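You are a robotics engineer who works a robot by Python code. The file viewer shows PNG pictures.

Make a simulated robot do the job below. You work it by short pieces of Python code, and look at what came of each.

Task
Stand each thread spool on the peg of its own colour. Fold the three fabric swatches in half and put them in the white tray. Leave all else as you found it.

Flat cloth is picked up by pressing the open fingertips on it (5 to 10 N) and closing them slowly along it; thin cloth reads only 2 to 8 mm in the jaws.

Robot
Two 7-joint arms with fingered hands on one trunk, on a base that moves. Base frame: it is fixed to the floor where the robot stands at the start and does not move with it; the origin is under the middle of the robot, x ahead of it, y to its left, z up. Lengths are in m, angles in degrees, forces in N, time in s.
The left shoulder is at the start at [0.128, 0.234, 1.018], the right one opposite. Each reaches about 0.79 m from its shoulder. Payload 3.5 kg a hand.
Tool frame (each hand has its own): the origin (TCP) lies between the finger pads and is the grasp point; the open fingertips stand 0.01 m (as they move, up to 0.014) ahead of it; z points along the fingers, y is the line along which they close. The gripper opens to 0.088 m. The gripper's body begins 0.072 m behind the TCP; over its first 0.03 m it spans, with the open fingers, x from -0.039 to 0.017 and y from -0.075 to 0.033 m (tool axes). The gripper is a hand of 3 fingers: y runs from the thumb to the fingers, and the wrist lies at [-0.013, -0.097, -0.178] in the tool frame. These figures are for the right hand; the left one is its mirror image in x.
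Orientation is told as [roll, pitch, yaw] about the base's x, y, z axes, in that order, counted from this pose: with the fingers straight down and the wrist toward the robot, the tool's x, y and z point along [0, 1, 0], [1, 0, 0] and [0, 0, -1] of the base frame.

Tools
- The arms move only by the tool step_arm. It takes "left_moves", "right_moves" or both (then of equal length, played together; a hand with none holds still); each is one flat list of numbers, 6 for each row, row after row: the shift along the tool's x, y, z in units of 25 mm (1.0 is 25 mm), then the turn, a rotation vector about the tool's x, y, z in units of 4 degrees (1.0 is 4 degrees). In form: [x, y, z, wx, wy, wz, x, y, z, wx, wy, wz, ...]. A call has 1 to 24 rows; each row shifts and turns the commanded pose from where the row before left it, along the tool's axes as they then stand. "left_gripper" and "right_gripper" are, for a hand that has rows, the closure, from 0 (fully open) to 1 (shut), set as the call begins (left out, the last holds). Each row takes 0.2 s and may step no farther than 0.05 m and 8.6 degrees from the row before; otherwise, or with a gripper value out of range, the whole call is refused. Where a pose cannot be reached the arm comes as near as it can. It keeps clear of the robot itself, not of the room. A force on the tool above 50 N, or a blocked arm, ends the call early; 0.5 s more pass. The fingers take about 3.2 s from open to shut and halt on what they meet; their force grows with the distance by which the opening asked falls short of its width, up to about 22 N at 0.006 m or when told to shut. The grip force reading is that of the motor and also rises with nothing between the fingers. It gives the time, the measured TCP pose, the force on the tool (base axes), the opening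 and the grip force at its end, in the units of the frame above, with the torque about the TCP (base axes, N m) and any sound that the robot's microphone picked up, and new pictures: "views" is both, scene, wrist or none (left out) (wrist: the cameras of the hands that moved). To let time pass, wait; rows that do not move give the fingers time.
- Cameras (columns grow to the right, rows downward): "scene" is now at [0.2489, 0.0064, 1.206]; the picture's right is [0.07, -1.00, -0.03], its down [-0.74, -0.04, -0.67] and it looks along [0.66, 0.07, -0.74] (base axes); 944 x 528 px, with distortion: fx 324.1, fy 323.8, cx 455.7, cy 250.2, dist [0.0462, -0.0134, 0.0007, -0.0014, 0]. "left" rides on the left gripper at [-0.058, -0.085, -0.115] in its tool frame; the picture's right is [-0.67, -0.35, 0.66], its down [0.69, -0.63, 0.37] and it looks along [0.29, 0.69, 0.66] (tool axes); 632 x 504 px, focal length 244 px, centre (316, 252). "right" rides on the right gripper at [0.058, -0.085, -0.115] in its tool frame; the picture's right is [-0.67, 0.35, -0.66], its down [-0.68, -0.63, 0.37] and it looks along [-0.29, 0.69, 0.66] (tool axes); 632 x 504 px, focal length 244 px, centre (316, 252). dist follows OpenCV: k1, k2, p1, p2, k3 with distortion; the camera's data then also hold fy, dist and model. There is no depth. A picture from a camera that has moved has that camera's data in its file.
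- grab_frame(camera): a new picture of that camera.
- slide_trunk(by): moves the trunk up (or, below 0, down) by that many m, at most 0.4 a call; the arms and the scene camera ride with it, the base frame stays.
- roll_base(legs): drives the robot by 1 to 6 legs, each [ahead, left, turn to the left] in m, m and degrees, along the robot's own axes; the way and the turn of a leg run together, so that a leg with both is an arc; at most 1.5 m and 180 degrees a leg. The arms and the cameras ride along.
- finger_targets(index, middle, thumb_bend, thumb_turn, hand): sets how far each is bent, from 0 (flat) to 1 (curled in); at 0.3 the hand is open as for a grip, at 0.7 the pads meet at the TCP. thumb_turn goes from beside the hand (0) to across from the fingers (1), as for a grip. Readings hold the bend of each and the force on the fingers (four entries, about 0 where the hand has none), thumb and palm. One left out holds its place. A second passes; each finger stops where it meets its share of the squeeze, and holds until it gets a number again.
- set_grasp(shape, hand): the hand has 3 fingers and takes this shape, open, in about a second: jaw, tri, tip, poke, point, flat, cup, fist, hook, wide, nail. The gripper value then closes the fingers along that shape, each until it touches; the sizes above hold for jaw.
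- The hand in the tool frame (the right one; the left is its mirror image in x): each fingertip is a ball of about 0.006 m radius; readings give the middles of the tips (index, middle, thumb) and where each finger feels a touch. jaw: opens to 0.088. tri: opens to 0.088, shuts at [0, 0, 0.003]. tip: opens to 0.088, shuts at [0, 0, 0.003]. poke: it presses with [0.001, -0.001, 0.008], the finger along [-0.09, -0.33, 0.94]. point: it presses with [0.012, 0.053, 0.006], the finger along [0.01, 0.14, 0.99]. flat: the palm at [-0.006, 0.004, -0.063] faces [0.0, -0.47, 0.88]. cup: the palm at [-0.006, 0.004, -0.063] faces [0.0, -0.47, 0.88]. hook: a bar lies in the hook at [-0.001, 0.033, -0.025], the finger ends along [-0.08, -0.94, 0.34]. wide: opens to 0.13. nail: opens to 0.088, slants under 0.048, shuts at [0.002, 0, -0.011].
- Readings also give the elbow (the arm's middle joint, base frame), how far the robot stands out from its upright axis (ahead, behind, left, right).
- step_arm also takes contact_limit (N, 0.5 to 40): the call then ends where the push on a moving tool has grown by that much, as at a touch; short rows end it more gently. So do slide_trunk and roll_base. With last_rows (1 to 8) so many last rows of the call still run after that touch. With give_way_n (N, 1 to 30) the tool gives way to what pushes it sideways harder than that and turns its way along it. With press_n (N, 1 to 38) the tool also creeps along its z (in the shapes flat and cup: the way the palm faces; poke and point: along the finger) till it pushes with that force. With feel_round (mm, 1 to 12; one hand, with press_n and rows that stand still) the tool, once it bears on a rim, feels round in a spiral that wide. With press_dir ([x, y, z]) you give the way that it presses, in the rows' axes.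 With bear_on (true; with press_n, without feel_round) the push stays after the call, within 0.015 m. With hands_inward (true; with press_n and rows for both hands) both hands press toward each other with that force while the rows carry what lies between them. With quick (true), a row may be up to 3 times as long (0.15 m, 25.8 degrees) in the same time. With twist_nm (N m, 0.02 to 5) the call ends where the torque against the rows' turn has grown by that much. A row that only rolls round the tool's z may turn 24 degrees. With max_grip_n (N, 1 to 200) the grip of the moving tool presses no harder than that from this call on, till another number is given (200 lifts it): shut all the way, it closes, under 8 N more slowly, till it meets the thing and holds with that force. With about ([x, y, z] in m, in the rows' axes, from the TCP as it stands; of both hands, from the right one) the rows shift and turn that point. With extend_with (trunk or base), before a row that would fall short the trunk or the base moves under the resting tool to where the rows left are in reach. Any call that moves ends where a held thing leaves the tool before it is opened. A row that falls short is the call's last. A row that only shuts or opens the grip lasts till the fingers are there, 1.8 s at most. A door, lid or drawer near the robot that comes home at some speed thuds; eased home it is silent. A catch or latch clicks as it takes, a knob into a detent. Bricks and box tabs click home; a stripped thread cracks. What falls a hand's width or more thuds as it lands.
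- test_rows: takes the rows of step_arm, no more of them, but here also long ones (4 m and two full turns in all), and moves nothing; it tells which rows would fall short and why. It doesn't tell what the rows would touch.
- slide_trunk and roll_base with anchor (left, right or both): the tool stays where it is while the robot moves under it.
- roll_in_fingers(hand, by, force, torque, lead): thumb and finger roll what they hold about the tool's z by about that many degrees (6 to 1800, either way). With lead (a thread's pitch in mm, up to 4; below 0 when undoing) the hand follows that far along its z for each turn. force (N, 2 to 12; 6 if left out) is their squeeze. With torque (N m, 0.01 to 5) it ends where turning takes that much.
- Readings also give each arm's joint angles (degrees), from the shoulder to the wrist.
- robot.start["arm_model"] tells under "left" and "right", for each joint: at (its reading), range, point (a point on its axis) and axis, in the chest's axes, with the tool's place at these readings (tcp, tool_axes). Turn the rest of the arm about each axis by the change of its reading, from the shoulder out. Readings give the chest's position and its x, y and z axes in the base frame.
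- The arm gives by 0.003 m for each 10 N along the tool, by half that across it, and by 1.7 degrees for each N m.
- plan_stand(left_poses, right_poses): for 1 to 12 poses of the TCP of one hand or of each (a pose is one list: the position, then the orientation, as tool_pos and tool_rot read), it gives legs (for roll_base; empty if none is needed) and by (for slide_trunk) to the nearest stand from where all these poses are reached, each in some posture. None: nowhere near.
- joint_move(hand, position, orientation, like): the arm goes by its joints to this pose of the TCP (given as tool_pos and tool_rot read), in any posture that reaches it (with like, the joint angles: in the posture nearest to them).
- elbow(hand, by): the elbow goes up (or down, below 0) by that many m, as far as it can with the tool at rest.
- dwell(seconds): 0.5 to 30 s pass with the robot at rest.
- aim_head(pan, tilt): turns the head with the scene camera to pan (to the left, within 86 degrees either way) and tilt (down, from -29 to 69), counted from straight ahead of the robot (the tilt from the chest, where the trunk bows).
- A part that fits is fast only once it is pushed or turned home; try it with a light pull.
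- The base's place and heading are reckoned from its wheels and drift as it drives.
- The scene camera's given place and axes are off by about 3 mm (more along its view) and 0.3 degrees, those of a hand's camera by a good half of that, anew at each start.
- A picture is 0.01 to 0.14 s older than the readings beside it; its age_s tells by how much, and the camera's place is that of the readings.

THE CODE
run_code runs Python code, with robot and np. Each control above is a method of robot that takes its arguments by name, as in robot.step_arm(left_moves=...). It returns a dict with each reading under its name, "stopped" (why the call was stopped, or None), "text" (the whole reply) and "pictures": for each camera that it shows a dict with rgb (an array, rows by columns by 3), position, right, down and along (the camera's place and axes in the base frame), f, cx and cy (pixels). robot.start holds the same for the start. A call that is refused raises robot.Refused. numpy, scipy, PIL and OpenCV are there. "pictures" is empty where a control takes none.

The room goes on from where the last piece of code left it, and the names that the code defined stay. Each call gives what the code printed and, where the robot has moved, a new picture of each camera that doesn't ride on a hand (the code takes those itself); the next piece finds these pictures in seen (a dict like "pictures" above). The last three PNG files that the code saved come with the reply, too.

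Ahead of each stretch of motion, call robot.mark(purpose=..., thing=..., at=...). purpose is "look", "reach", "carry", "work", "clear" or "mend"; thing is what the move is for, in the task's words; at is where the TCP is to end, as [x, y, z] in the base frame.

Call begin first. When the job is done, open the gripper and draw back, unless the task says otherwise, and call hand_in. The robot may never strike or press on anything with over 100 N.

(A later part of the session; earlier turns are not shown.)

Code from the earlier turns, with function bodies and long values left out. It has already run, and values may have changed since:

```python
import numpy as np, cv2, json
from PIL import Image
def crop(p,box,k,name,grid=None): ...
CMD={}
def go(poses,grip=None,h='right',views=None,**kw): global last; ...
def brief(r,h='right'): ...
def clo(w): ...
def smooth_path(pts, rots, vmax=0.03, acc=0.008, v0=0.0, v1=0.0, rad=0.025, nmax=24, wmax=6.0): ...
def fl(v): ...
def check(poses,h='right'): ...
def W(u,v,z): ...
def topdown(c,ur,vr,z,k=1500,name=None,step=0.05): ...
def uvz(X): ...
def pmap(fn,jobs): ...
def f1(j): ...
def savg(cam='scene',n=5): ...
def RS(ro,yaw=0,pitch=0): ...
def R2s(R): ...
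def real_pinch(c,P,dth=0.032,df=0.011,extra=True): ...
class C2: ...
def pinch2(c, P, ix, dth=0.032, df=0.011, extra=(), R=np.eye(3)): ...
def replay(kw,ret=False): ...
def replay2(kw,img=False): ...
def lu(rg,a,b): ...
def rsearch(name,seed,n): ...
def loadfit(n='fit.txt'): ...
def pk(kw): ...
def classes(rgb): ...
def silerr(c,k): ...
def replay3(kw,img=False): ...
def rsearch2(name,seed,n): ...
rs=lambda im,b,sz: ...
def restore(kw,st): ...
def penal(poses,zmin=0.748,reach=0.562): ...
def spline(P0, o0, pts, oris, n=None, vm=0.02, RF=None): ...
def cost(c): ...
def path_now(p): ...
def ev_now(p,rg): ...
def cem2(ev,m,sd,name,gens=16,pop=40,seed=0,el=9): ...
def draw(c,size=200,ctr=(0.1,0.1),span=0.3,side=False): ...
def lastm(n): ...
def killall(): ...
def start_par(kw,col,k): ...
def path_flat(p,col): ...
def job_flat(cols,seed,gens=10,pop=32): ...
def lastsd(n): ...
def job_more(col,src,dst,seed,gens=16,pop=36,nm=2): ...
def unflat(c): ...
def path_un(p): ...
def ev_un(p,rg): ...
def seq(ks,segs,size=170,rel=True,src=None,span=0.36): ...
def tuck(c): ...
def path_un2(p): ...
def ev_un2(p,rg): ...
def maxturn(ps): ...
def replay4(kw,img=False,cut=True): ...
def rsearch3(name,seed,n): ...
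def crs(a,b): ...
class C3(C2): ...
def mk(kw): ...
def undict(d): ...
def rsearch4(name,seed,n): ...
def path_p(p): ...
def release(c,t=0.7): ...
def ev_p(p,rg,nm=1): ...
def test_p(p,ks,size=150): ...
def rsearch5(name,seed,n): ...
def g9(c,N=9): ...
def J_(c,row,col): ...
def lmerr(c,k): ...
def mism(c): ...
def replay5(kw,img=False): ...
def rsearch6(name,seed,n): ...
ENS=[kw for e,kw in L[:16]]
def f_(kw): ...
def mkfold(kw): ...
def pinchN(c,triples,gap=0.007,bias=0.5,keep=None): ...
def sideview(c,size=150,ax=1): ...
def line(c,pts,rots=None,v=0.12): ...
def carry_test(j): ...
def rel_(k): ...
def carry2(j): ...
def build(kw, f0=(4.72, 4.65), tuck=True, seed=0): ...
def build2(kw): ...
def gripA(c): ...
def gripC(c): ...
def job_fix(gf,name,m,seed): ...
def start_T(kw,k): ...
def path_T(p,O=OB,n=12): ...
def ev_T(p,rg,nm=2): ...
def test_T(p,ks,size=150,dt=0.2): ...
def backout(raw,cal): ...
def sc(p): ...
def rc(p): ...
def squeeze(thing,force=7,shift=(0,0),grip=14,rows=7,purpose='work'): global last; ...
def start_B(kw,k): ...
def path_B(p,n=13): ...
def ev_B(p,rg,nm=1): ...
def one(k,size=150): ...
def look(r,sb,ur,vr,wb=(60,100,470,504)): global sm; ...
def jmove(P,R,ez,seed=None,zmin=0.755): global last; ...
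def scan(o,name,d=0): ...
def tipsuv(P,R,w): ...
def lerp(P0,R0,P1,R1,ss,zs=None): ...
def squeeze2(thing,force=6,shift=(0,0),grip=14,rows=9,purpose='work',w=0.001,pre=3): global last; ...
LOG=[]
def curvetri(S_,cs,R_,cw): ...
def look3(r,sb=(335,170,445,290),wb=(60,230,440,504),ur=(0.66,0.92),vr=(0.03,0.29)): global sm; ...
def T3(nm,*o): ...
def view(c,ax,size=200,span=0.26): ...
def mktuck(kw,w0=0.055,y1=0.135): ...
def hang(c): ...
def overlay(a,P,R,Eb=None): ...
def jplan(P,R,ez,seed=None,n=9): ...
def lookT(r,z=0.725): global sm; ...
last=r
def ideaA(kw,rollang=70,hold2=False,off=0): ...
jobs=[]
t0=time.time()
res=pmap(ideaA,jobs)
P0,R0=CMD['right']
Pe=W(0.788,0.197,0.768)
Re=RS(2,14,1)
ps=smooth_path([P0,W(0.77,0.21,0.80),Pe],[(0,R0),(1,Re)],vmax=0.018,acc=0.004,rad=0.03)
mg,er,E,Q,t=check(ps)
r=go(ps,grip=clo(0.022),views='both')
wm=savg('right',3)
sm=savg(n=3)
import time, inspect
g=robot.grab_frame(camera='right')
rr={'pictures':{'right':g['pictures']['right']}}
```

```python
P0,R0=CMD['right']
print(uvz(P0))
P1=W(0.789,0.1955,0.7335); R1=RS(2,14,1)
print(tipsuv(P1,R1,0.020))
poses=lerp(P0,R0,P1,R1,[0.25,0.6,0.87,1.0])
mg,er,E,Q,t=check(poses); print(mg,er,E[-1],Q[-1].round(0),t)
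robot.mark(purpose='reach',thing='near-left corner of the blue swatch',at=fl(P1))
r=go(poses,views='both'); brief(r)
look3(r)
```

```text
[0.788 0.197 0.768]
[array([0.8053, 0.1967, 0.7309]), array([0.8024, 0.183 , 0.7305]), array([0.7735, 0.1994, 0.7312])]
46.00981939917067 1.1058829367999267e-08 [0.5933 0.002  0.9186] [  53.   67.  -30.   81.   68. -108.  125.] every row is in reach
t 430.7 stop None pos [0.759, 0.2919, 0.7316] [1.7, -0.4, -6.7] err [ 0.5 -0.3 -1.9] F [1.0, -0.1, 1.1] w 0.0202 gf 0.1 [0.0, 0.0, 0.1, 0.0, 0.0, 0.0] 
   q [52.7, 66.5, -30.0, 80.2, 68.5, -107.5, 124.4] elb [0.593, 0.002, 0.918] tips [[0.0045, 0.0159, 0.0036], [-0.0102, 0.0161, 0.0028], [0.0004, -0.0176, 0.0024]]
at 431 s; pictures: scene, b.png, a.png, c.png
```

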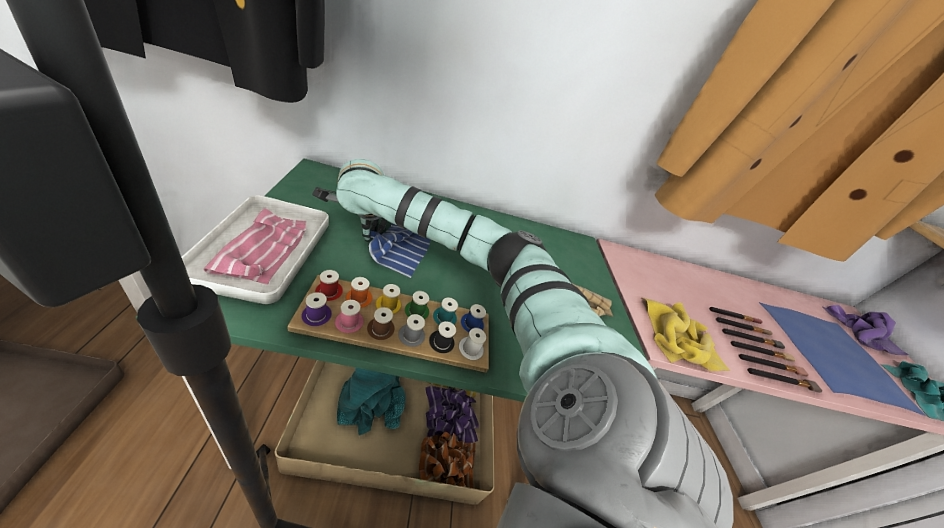

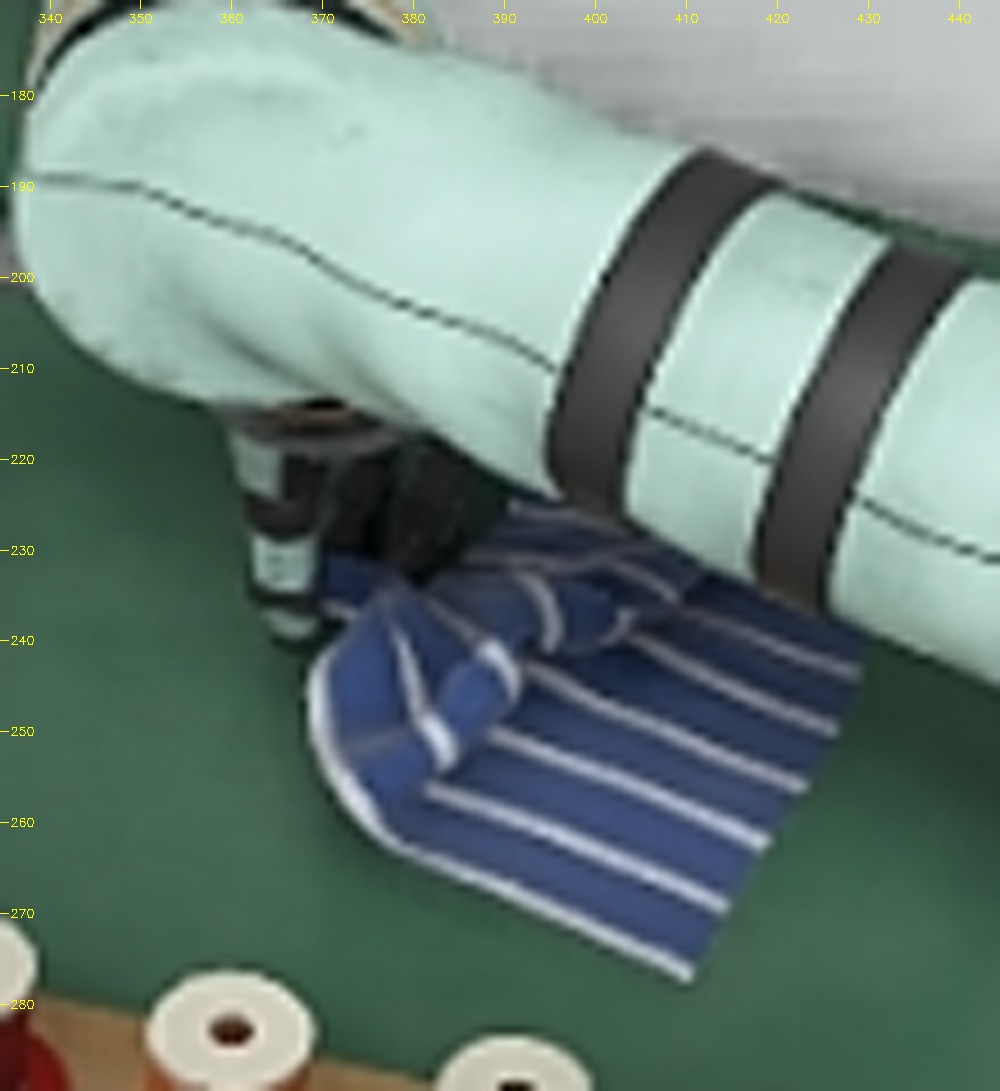

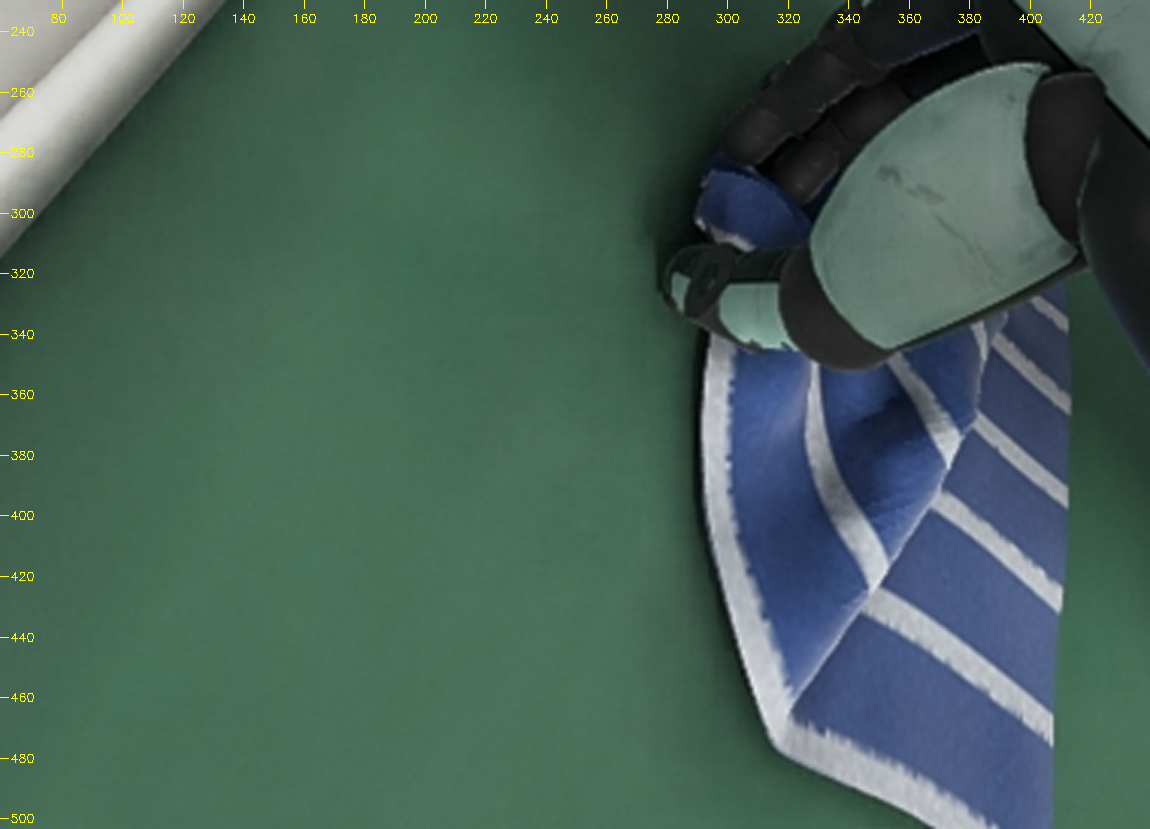

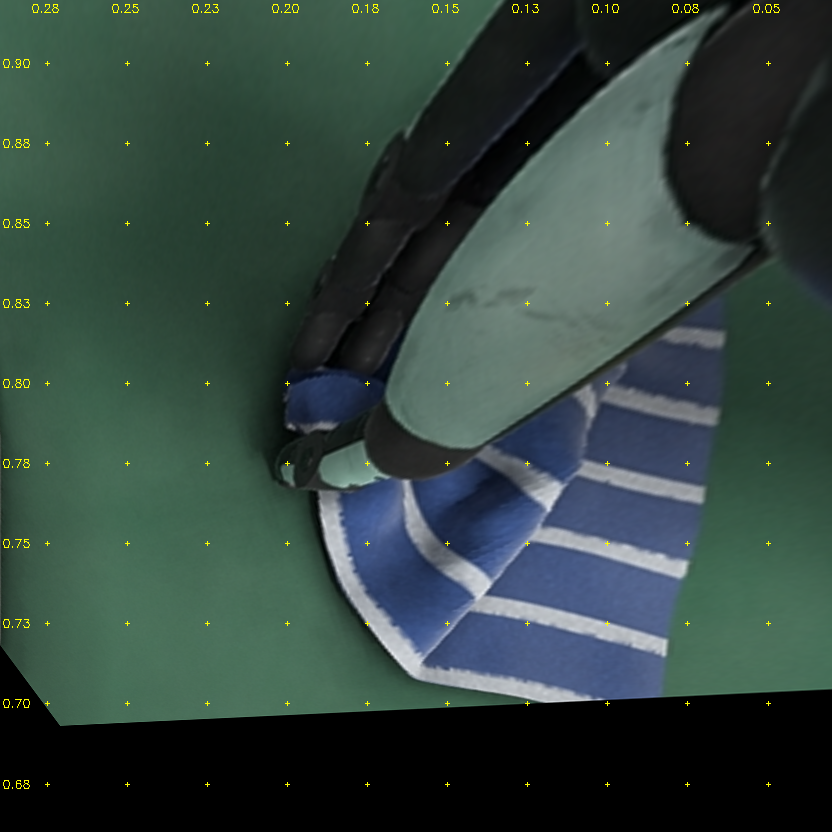

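```python
r=squeeze2('near-left corner of the blue swatch',force=5,shift=(0,-0.004),grip=15,rows=7,w=0.0,pre=3)
tp=np.array(r['right_fingertips']); print('tip dists',np.linalg.norm(tp[0]-tp[2]),np.linalg.norm(tp[1]-tp[2]))
look3(r)
```

```text
pressed at z 0.7307 [0.2, 1.9, 3.4]
t 434.8 stop None pos [0.7597, 0.2889, 0.7314] [1.8, -0.7, -6.8] err [0.  0.  2.1] F [0.0, 1.3, 4.8] w 0.0 gf 15.0 [0.0, 0.0, 0.0, 0.0, 0.0, 0.1] 
   q [52.1, 66.8, -29.9, 80.5, 68.2, -107.1, 124.4] elb [0.593, -0.001, 0.918] tips [[0.0067, 0.0073, 0.0053], [-0.0101, 0.011, 0.0033], [-0.0014, -0.0018, 0.0029]]
tip dists 0.012416923934694938 0.015481924944915602
at 435 s; pictures: scene, b.png, a.png, c.png
```

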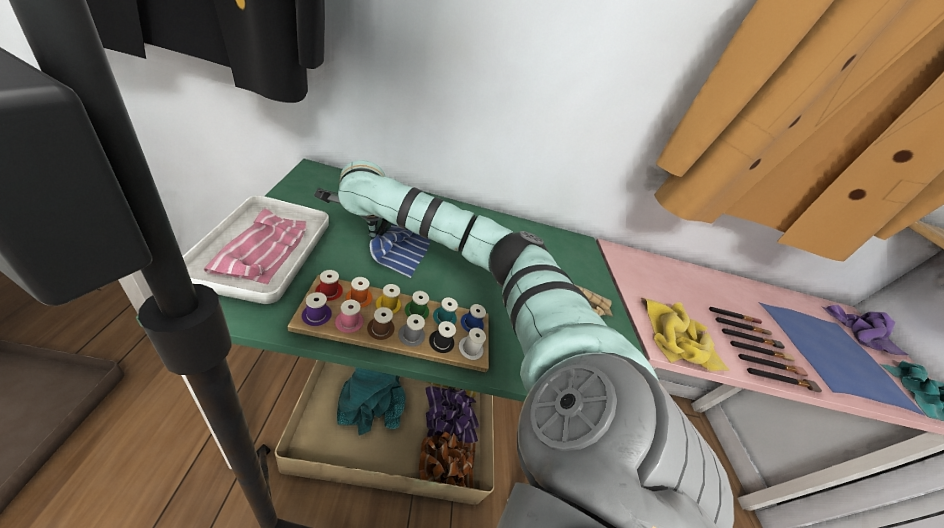

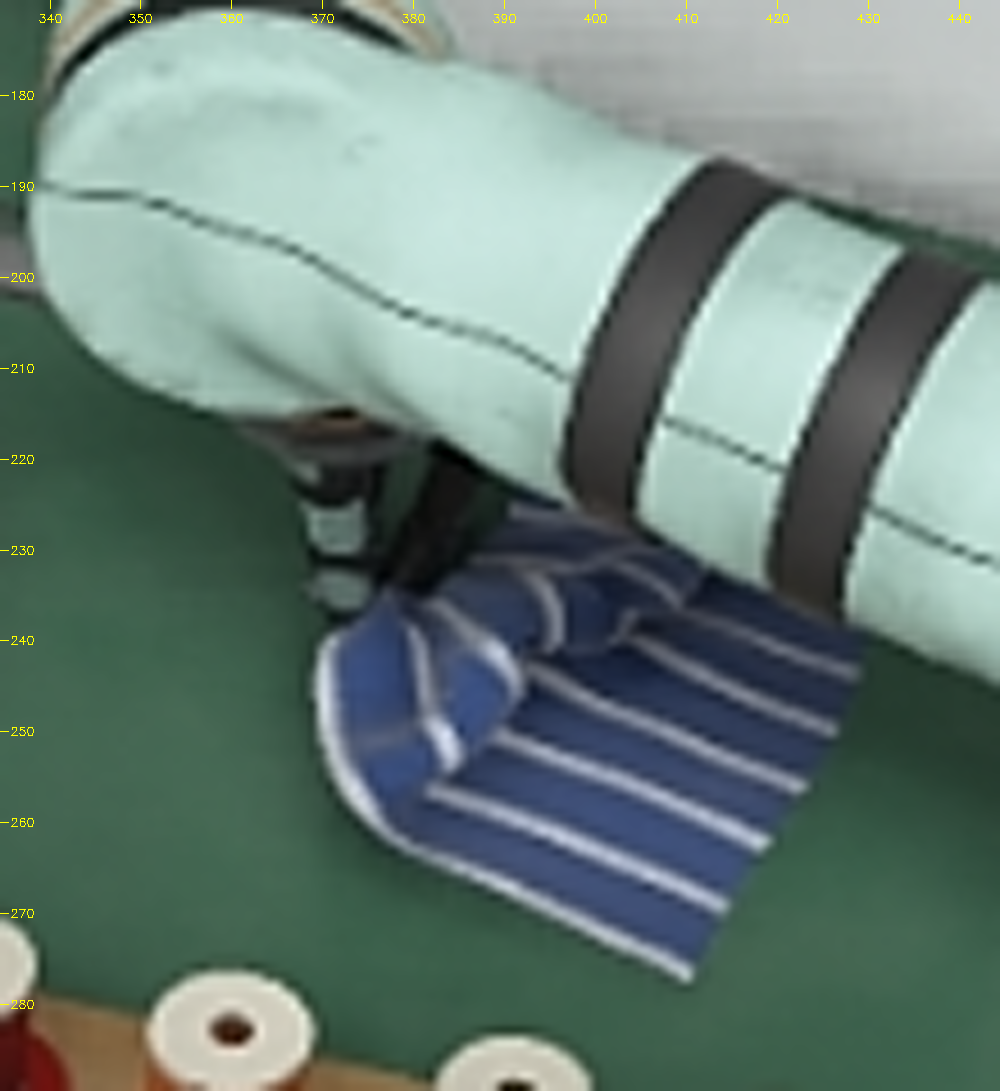

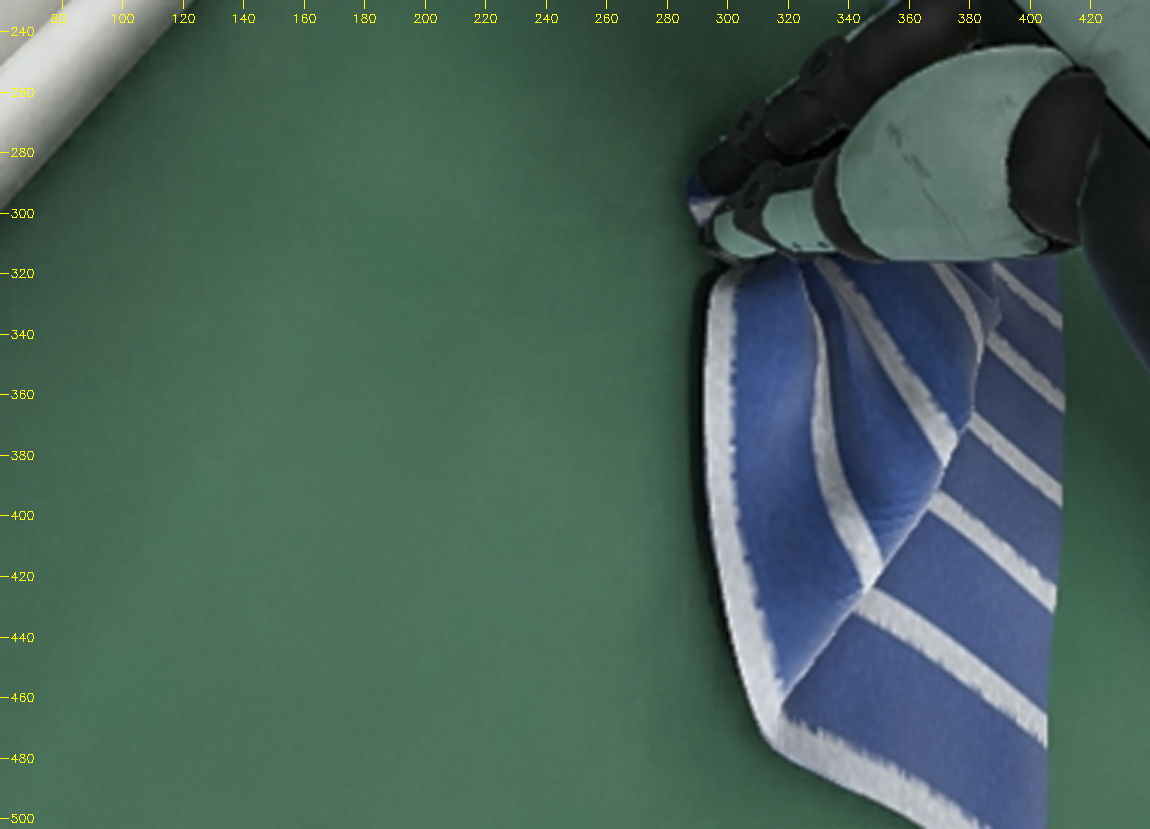

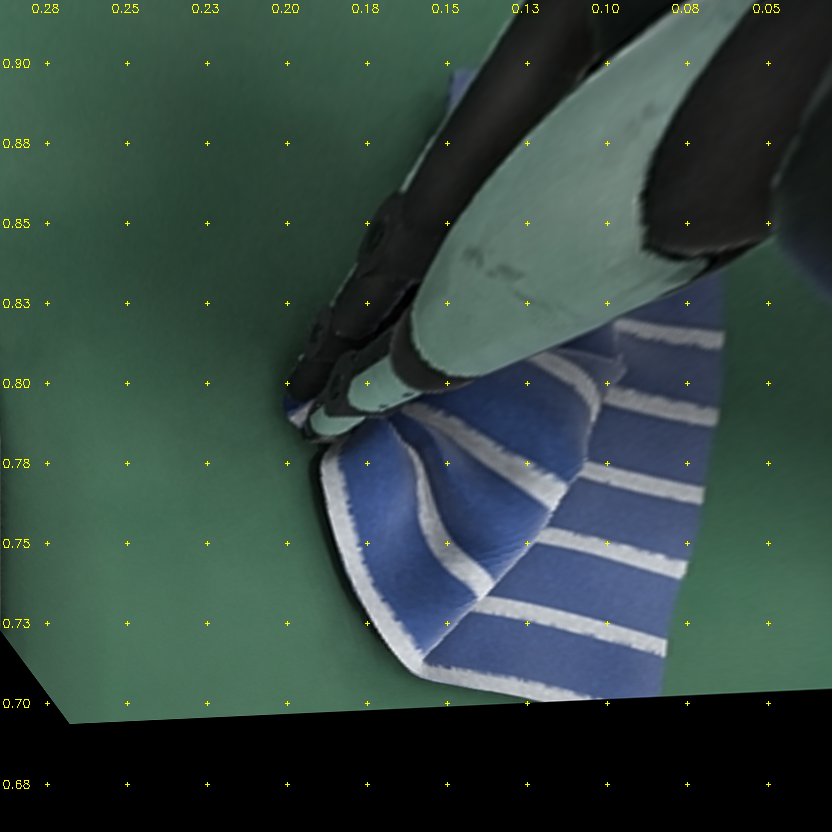

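```python
P0,R0=CMD['right']; print(uvz(P0))
def wristuv(P,R): return np.round(uvz(P+R@np.array([-0.013,-0.097,-0.178])),3)
for ro,pi in ((55,0),(45,0),(45,-8),(55,-8),(35,0)):
    Pe=W(0.738,0.100,0.742); Re=RS(ro,12,pi)
    poses=smooth_path([P0,W(0.780,0.188,0.770),W(0.760,0.160,0.797),W(0.745,0.118,0.780),Pe],[(0,R0),(1,Re)],vmax=0.012,acc=0.003,rad=0.03)
    mg,er,E,Q,t=check(poses); print(ro,pi,len(poses),round(mg,1),er,uvz(E[-1]).round(3),Q[-1].round(0),t,'wrist',wristuv(Pe,Re))
```

```text
[0.7898 0.192  0.7293]
55 0 18 21.9 2.17357462405131e-07 [ 0.499 -0.29   0.901] [-13.  66.  11. 114.  17. -45. 150.] every row is in reach wrist [ 0.611 -0.03   0.833]
45 0 18 23.8 2.582022718600715e-07 [ 0.525 -0.277  0.939] [-12.  75.   9. 115.  30. -54. 148.] every row is in reach wrist [ 0.615 -0.012  0.859]
45 -8 18 31.1 1.4143079459191196e-07 [ 0.523 -0.278  0.934] [-11.  74.  13. 113.  44. -52. 139.] every row is in reach wrist [ 0.632 -0.016  0.871]
55 -8 18 28.3 1.6221224236165551e-07 [ 0.5   -0.289  0.902] [-13.  66.  14. 113.  32. -44. 142.] every row is in reach wrist [ 0.625 -0.033  0.846]
35 0 18 25.9 2.12449594249813e-07 [ 0.546 -0.256  0.972] [ -8.  84.   5. 115.  42. -62. 146.] every row is in reach wrist [0.62 0.01 0.88]
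at 435 s; pictures: scene
```

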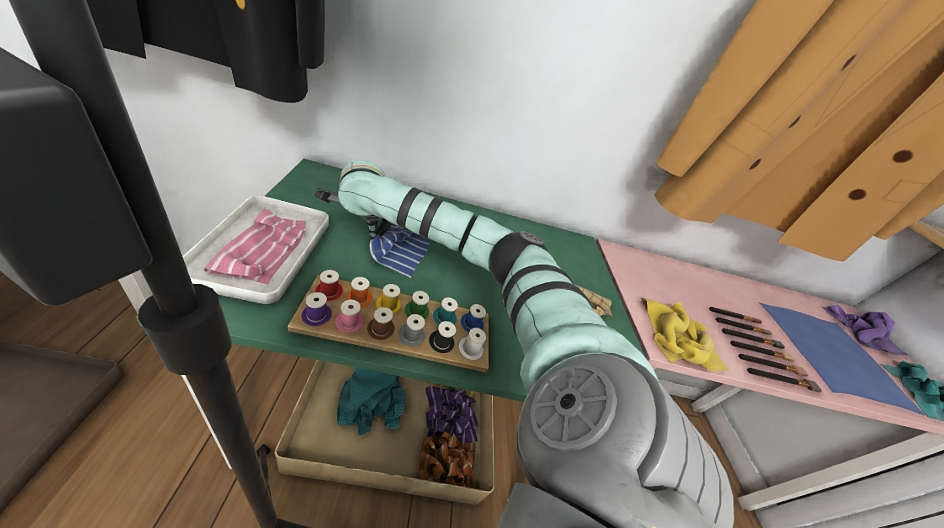

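```python
P0,R0=CMD['right']
Pa=W(0.762,0.158,0.795); Ra_=RS(24,12,-2)
poses=smooth_path([P0,W(0.783,0.188,0.772),Pa],[(0,R0),(1,Ra_)],vmax=0.012,acc=0.003,rad=0.03)
mg,er,E,Q,t=check(poses); print(len(poses),round(mg,1),er,uvz(E[-1]).round(3),Q[-1].round(0),t)
robot.mark(purpose='work',thing='fold the blue swatch in half',at=fl(W(0.738,0.10,0.742)))
r=go(poses,views='both'); brief(r)
tp=np.array(r['right_fingertips']); print('tip dists',np.linalg.norm(tp[0]-tp[2]),np.linalg.norm(tp[1]-tp[2]))
look3(r)
```

```text
11 38.0 1.8381408452062226e-07 [ 0.582 -0.185  0.979] [ 25.  86. -11. 105.  69. -83. 134.] every row is in reach
t 437.3 stop None pos [0.7367, 0.2511, 0.7941] [23.3, 2.6, -5.0] err [ 0.3 -0.6 -0.9] F [-0.3, 0.3, -0.7] w 0.0 gf 15.0 [0.0, 0.1, 0.1, 0.0, 0.0, 0.1] 
   q [25.5, 85.7, -10.4, 104.8, 70.3, -84.6, 133.6] elb [0.601, -0.11, 0.977] tips [[0.0067, 0.0073, 0.0053], [-0.0101, 0.011, 0.0033], [-0.003, -0.0022, 0.0034]]
tip dists 0.013709485767161363 0.014988662381947229
at 437 s; pictures: scene, b.png, a.png, c.png
```

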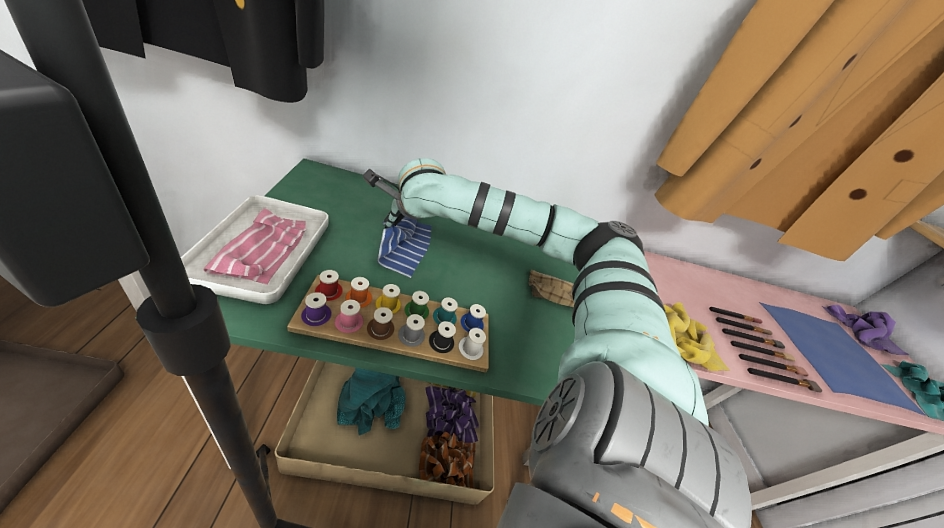

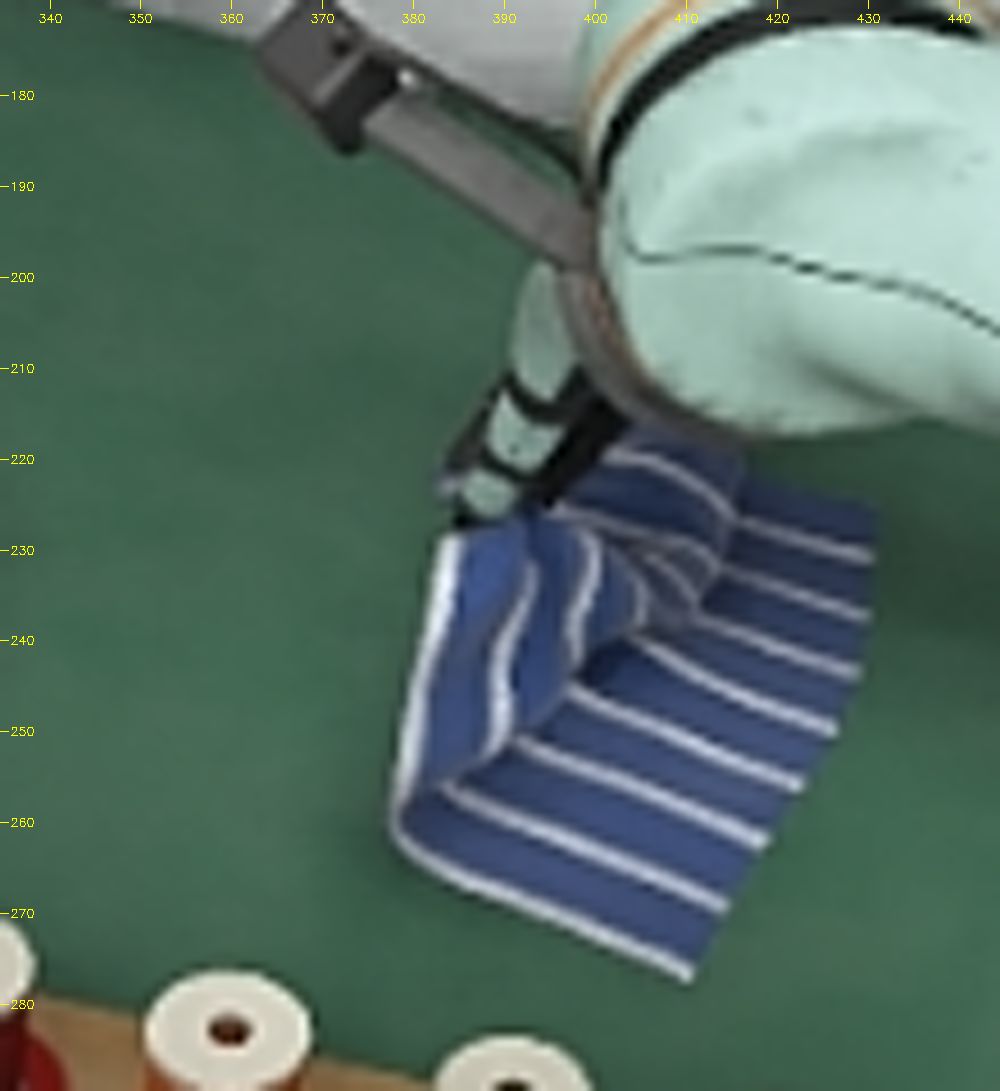

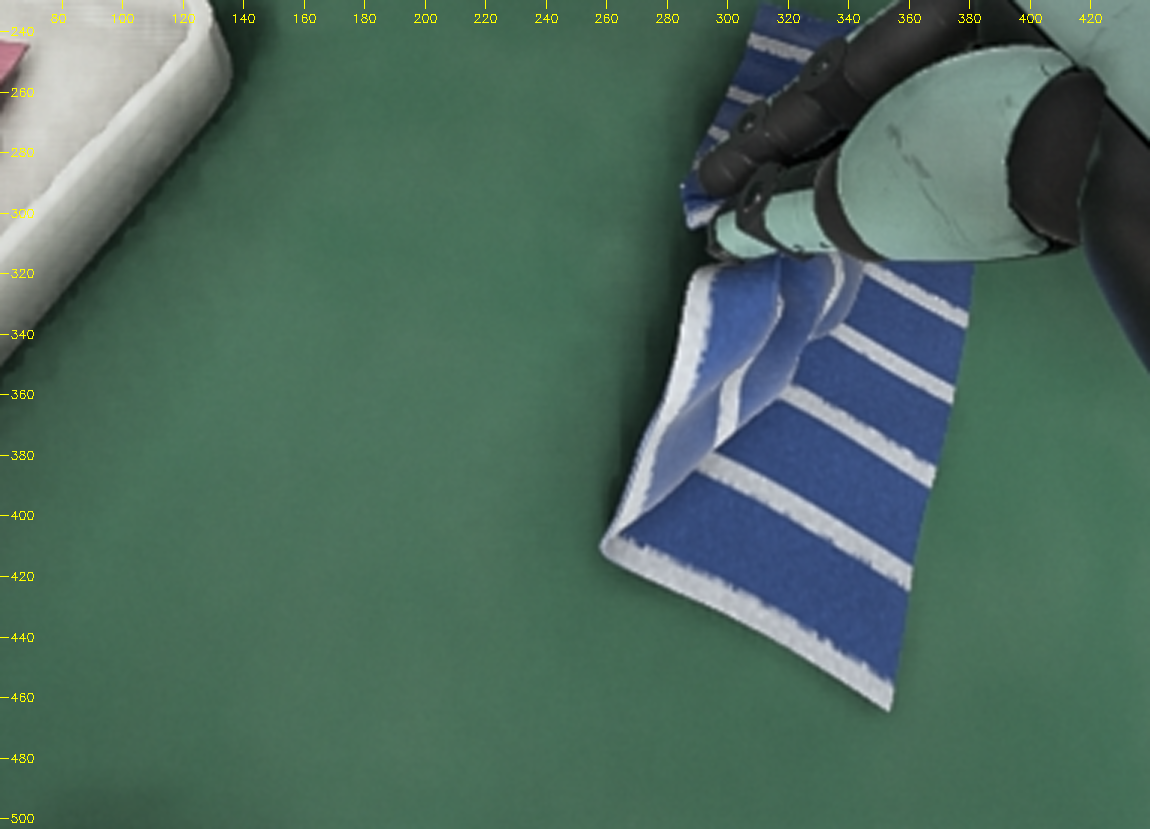

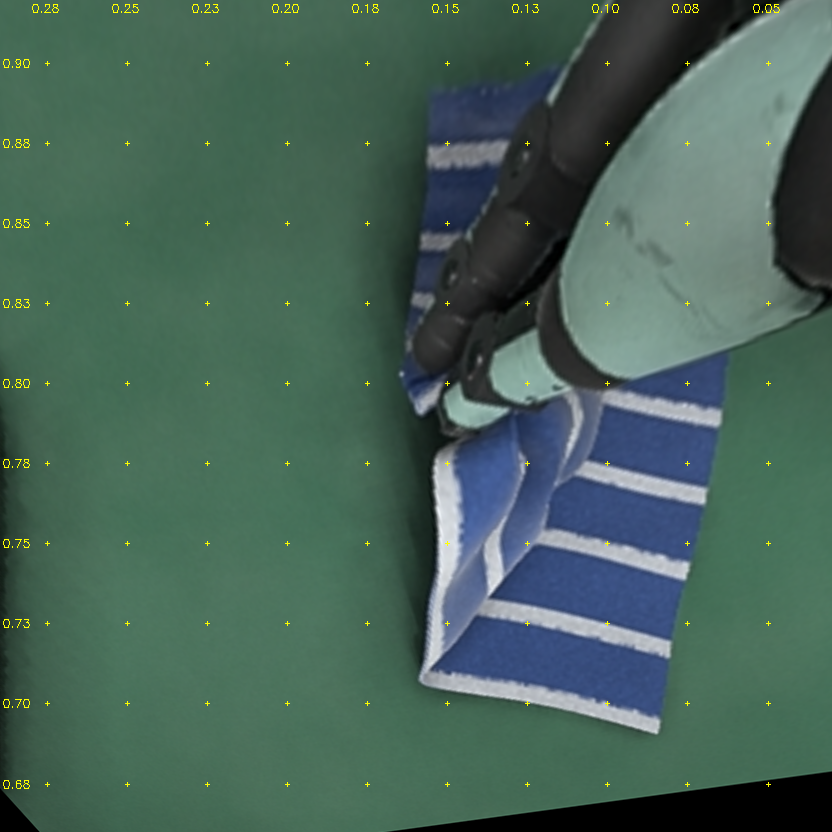

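```python
P0,R0=CMD['right']
Pe=W(0.741,0.090,0.748); Re=RS(55,12,-6)
poses=smooth_path([P0,W(0.750,0.112,0.786),Pe],[(0,R0),(0.85,Re),(1,Re)],vmax=0.011,acc=0.003,rad=0.03)
mg,er,E,Q,t=check(poses); print(len(poses),round(mg,1),er,uvz(E[-1]).round(3),Q[-1].round(0),t,wristuv(Pe,Re))
r=go(poses,views='both'); brief(r)
tp=np.array(r['right_fingertips']); print('tip dists',np.linalg.norm(tp[0]-tp[2]),np.linalg.norm(tp[1]-tp[2]))
look3(r,sb=(350,190,460,290))
```

```text
12 29.9 1.9419129106359033e-07 [ 0.492 -0.296  0.896] [-14.  64.  17. 113.  32. -44. 138.] every row is in reach [ 0.624 -0.042  0.849]
t 439.8 stop None pos [0.7242, 0.1804, 0.7479] [54.3, 6.6, -4.8] err [ 0.2 -1.2 -0.1] F [-0.4, 2.7, 0.0] w 0.0 gf 15.7 [0.0, 0.0, 0.0, 0.0, 0.1, 0.0] 
   q [-14.1, 64.1, 17.7, 113.3, 33.5, -44.1, 136.8] elb [0.525, -0.233, 0.897] tips [[0.0062, 0.0064, 0.0041], [-0.0101, 0.011, 0.0033], [-0.003, -0.0022, 0.0034]]
tip dists 0.012613088440187836 0.014988662381947229
at 440 s; pictures: scene, b.png, a.png, c.png
```

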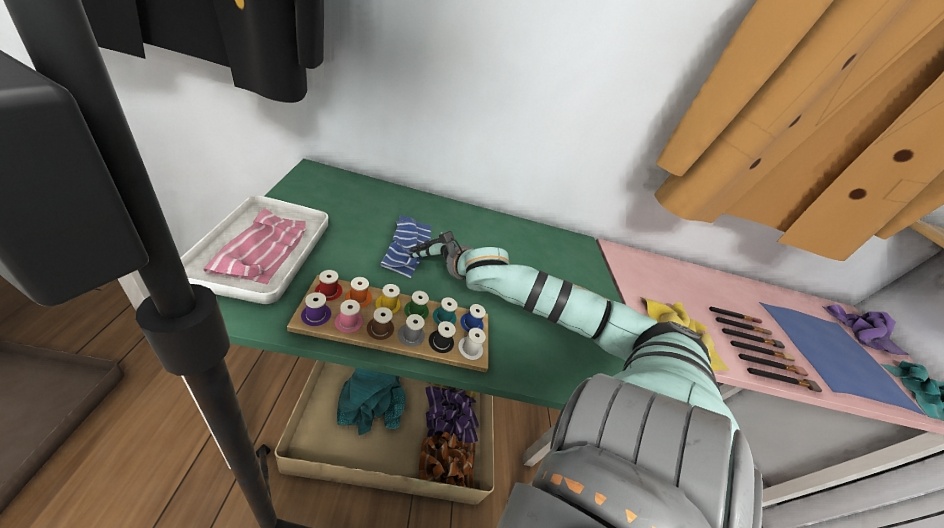

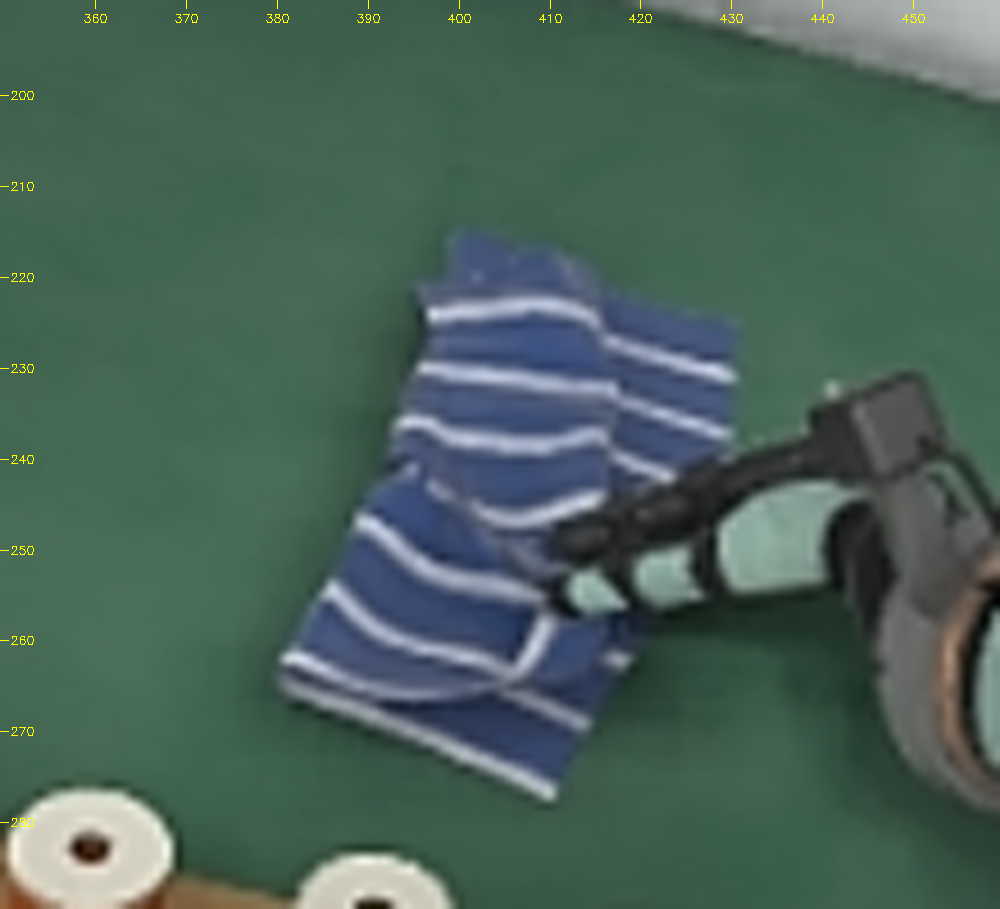

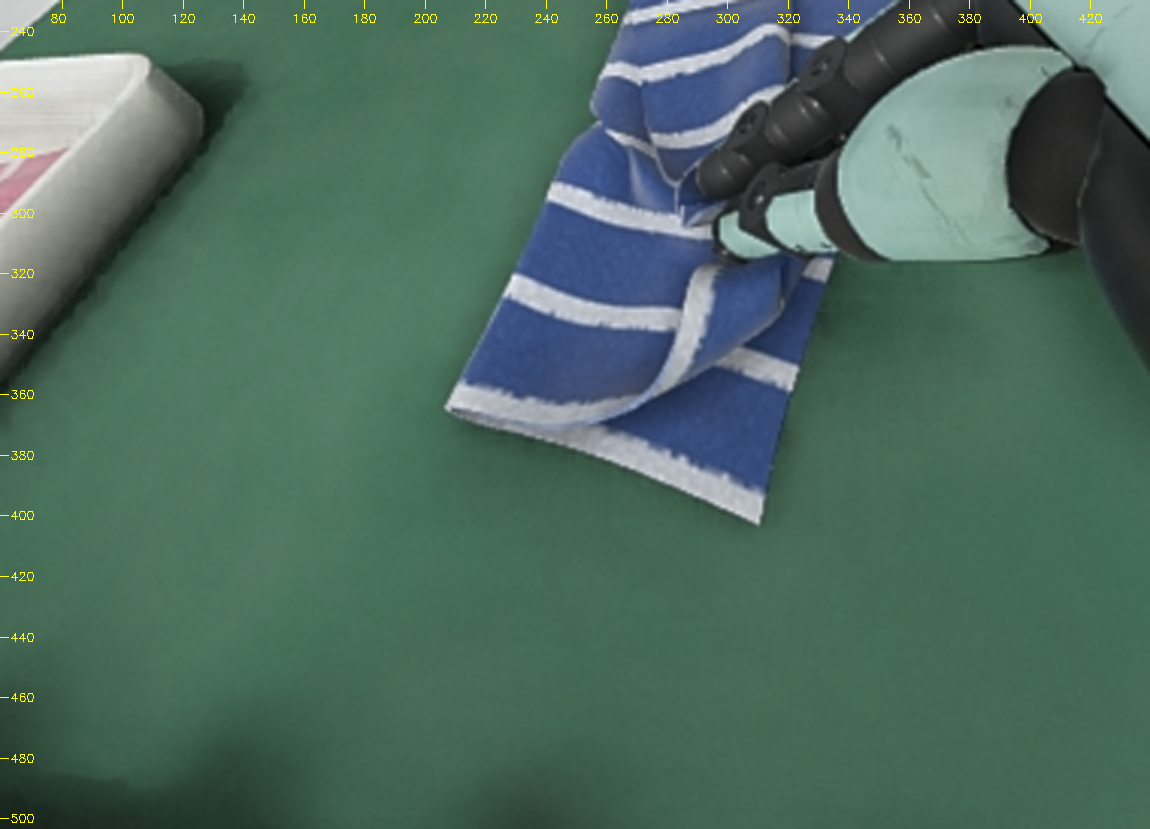

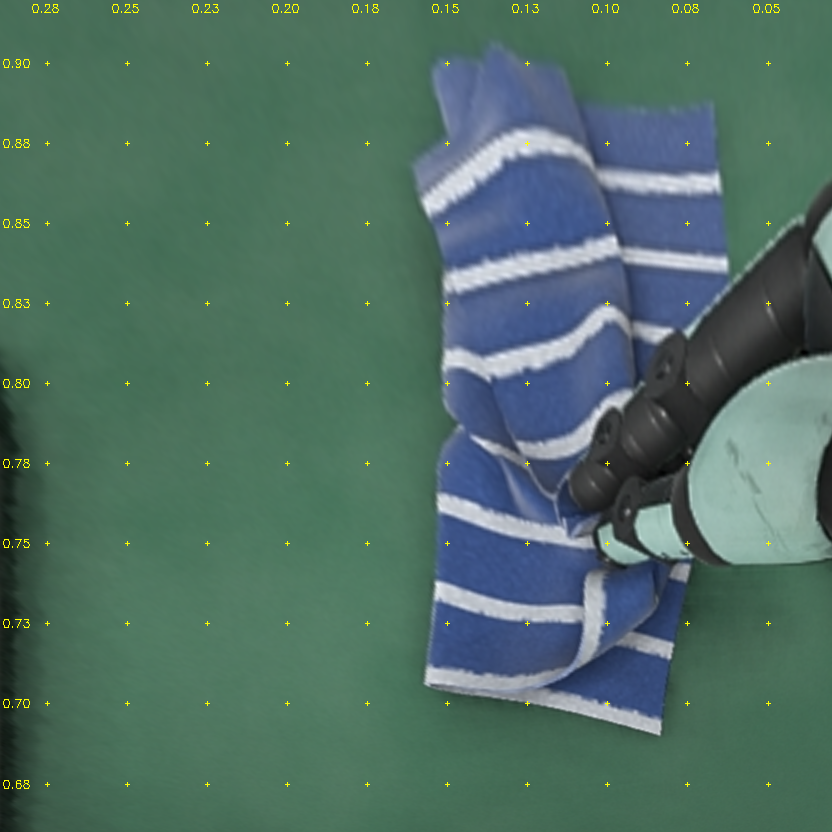

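```python
s0=robot.start['pictures']['scene']
a=topdown(sc(s0),(0.64,0.94),(-0.45,0.30),0.720,1600,'a.png',step=0.05)
rp=r['pictures']['right']; rflip=r
crop(rp,(180,130,400,420),4,'b.png',10)
crop(sm,(372,208,440,282),14,'c.png',5)
```

```text
at 440 s; pictures: a.png, b.png, c.png
```

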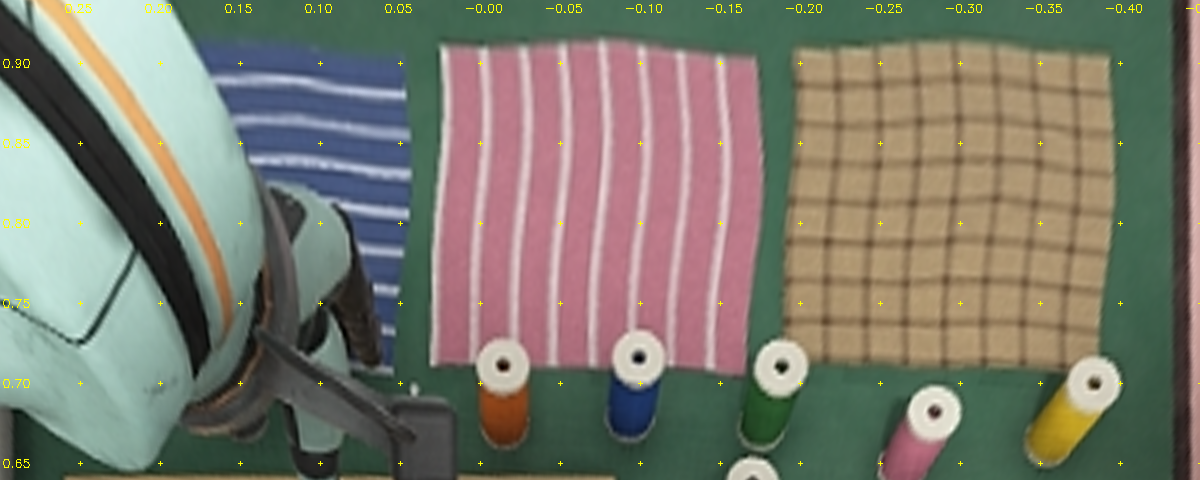

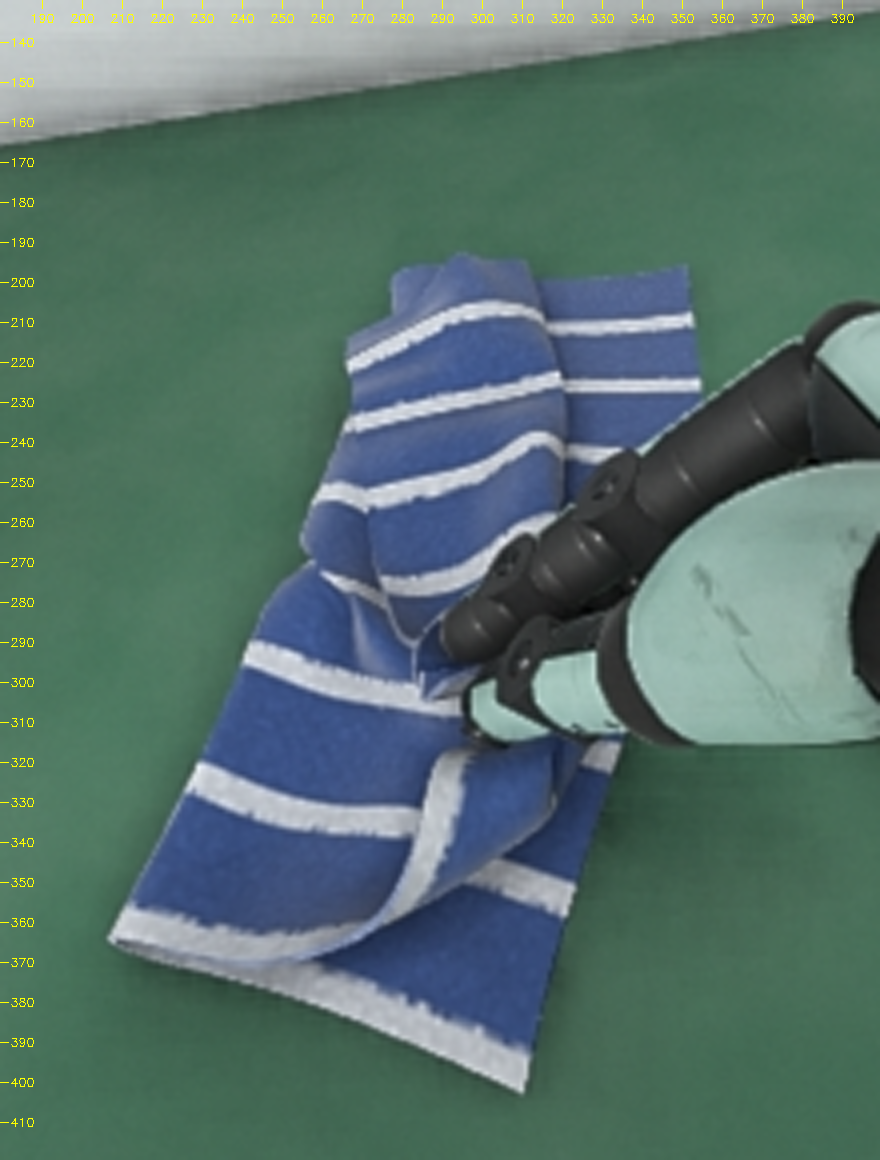

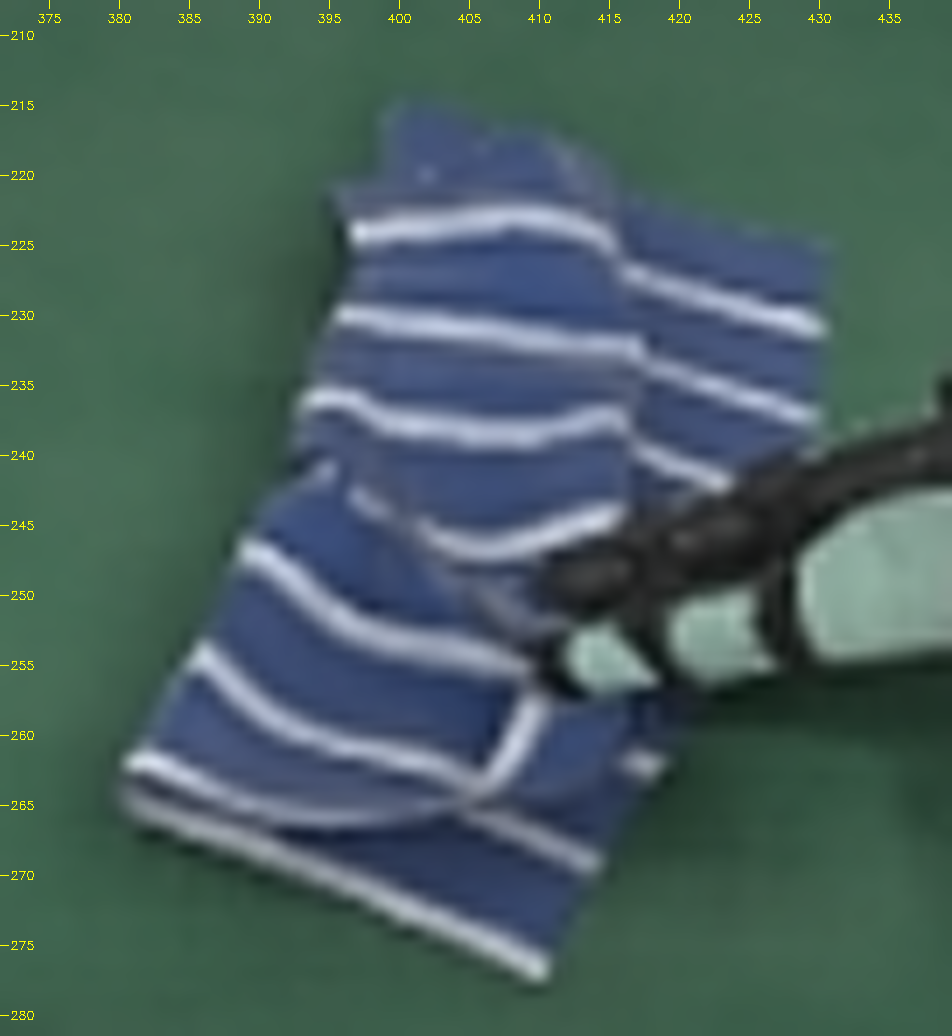

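```python
P0,R0=CMD['right']
Pl=W(0.752,0.222,0.768); Rl=RS(22,12,-3)
poses=smooth_path([P0,W(0.744,0.115,0.786),W(0.747,0.180,0.797),Pl],[(0,R0),(1,Rl)],vmax=0.014,acc=0.003,rad=0.03)
mg,er,E,Q,t=check(poses); print(len(poses),round(mg,1),er,uvz(E[-1]).round(3),Q[-1].round(0),t,E[:,2].min(),E[:,2].max())
robot.mark(purpose='mend',thing='roll the fold of the blue swatch back to its middle',at=fl(Pl))
r=go(poses,views='both'); brief(r)
tp=np.array(r['right_fingertips']); print('tip dists',np.linalg.norm(tp[0]-tp[2]),np.linalg.norm(tp[1]-tp[2]))
look3(r,sb=(335,190,445,290),wb=(100,180,440,504))
```

```text
16 29.2 1.4289537985034933e-07 [ 0.589 -0.12   0.931] [ 43.  73. -23.  97.  66. -94. 135.] every row is in reach 0.893884528524917 0.9728290309910317
t 443.4 stop None pos [0.7187, 0.3132, 0.7661] [21.8, 3.3, -4.6] err [ 0.2 -0.7 -1.9] F [0.3, -0.4, -0.7] w 0.0 gf 14.9 [0.0, 0.0, 0.0, 0.0, 0.0, 0.0] 
   q [42.3, 73.3, -22.2, 97.5, 66.4, -93.4, 134.5] elb [0.599, -0.047, 0.929] tips [[0.0056, 0.0067, 0.0042], [-0.0101, 0.011, 0.0033], [-0.0046, -0.0026, 0.0028]]
tip dists 0.013874076545846213 0.01467855578727008
at 443 s; pictures: scene, b.png, a.png, c.png
```

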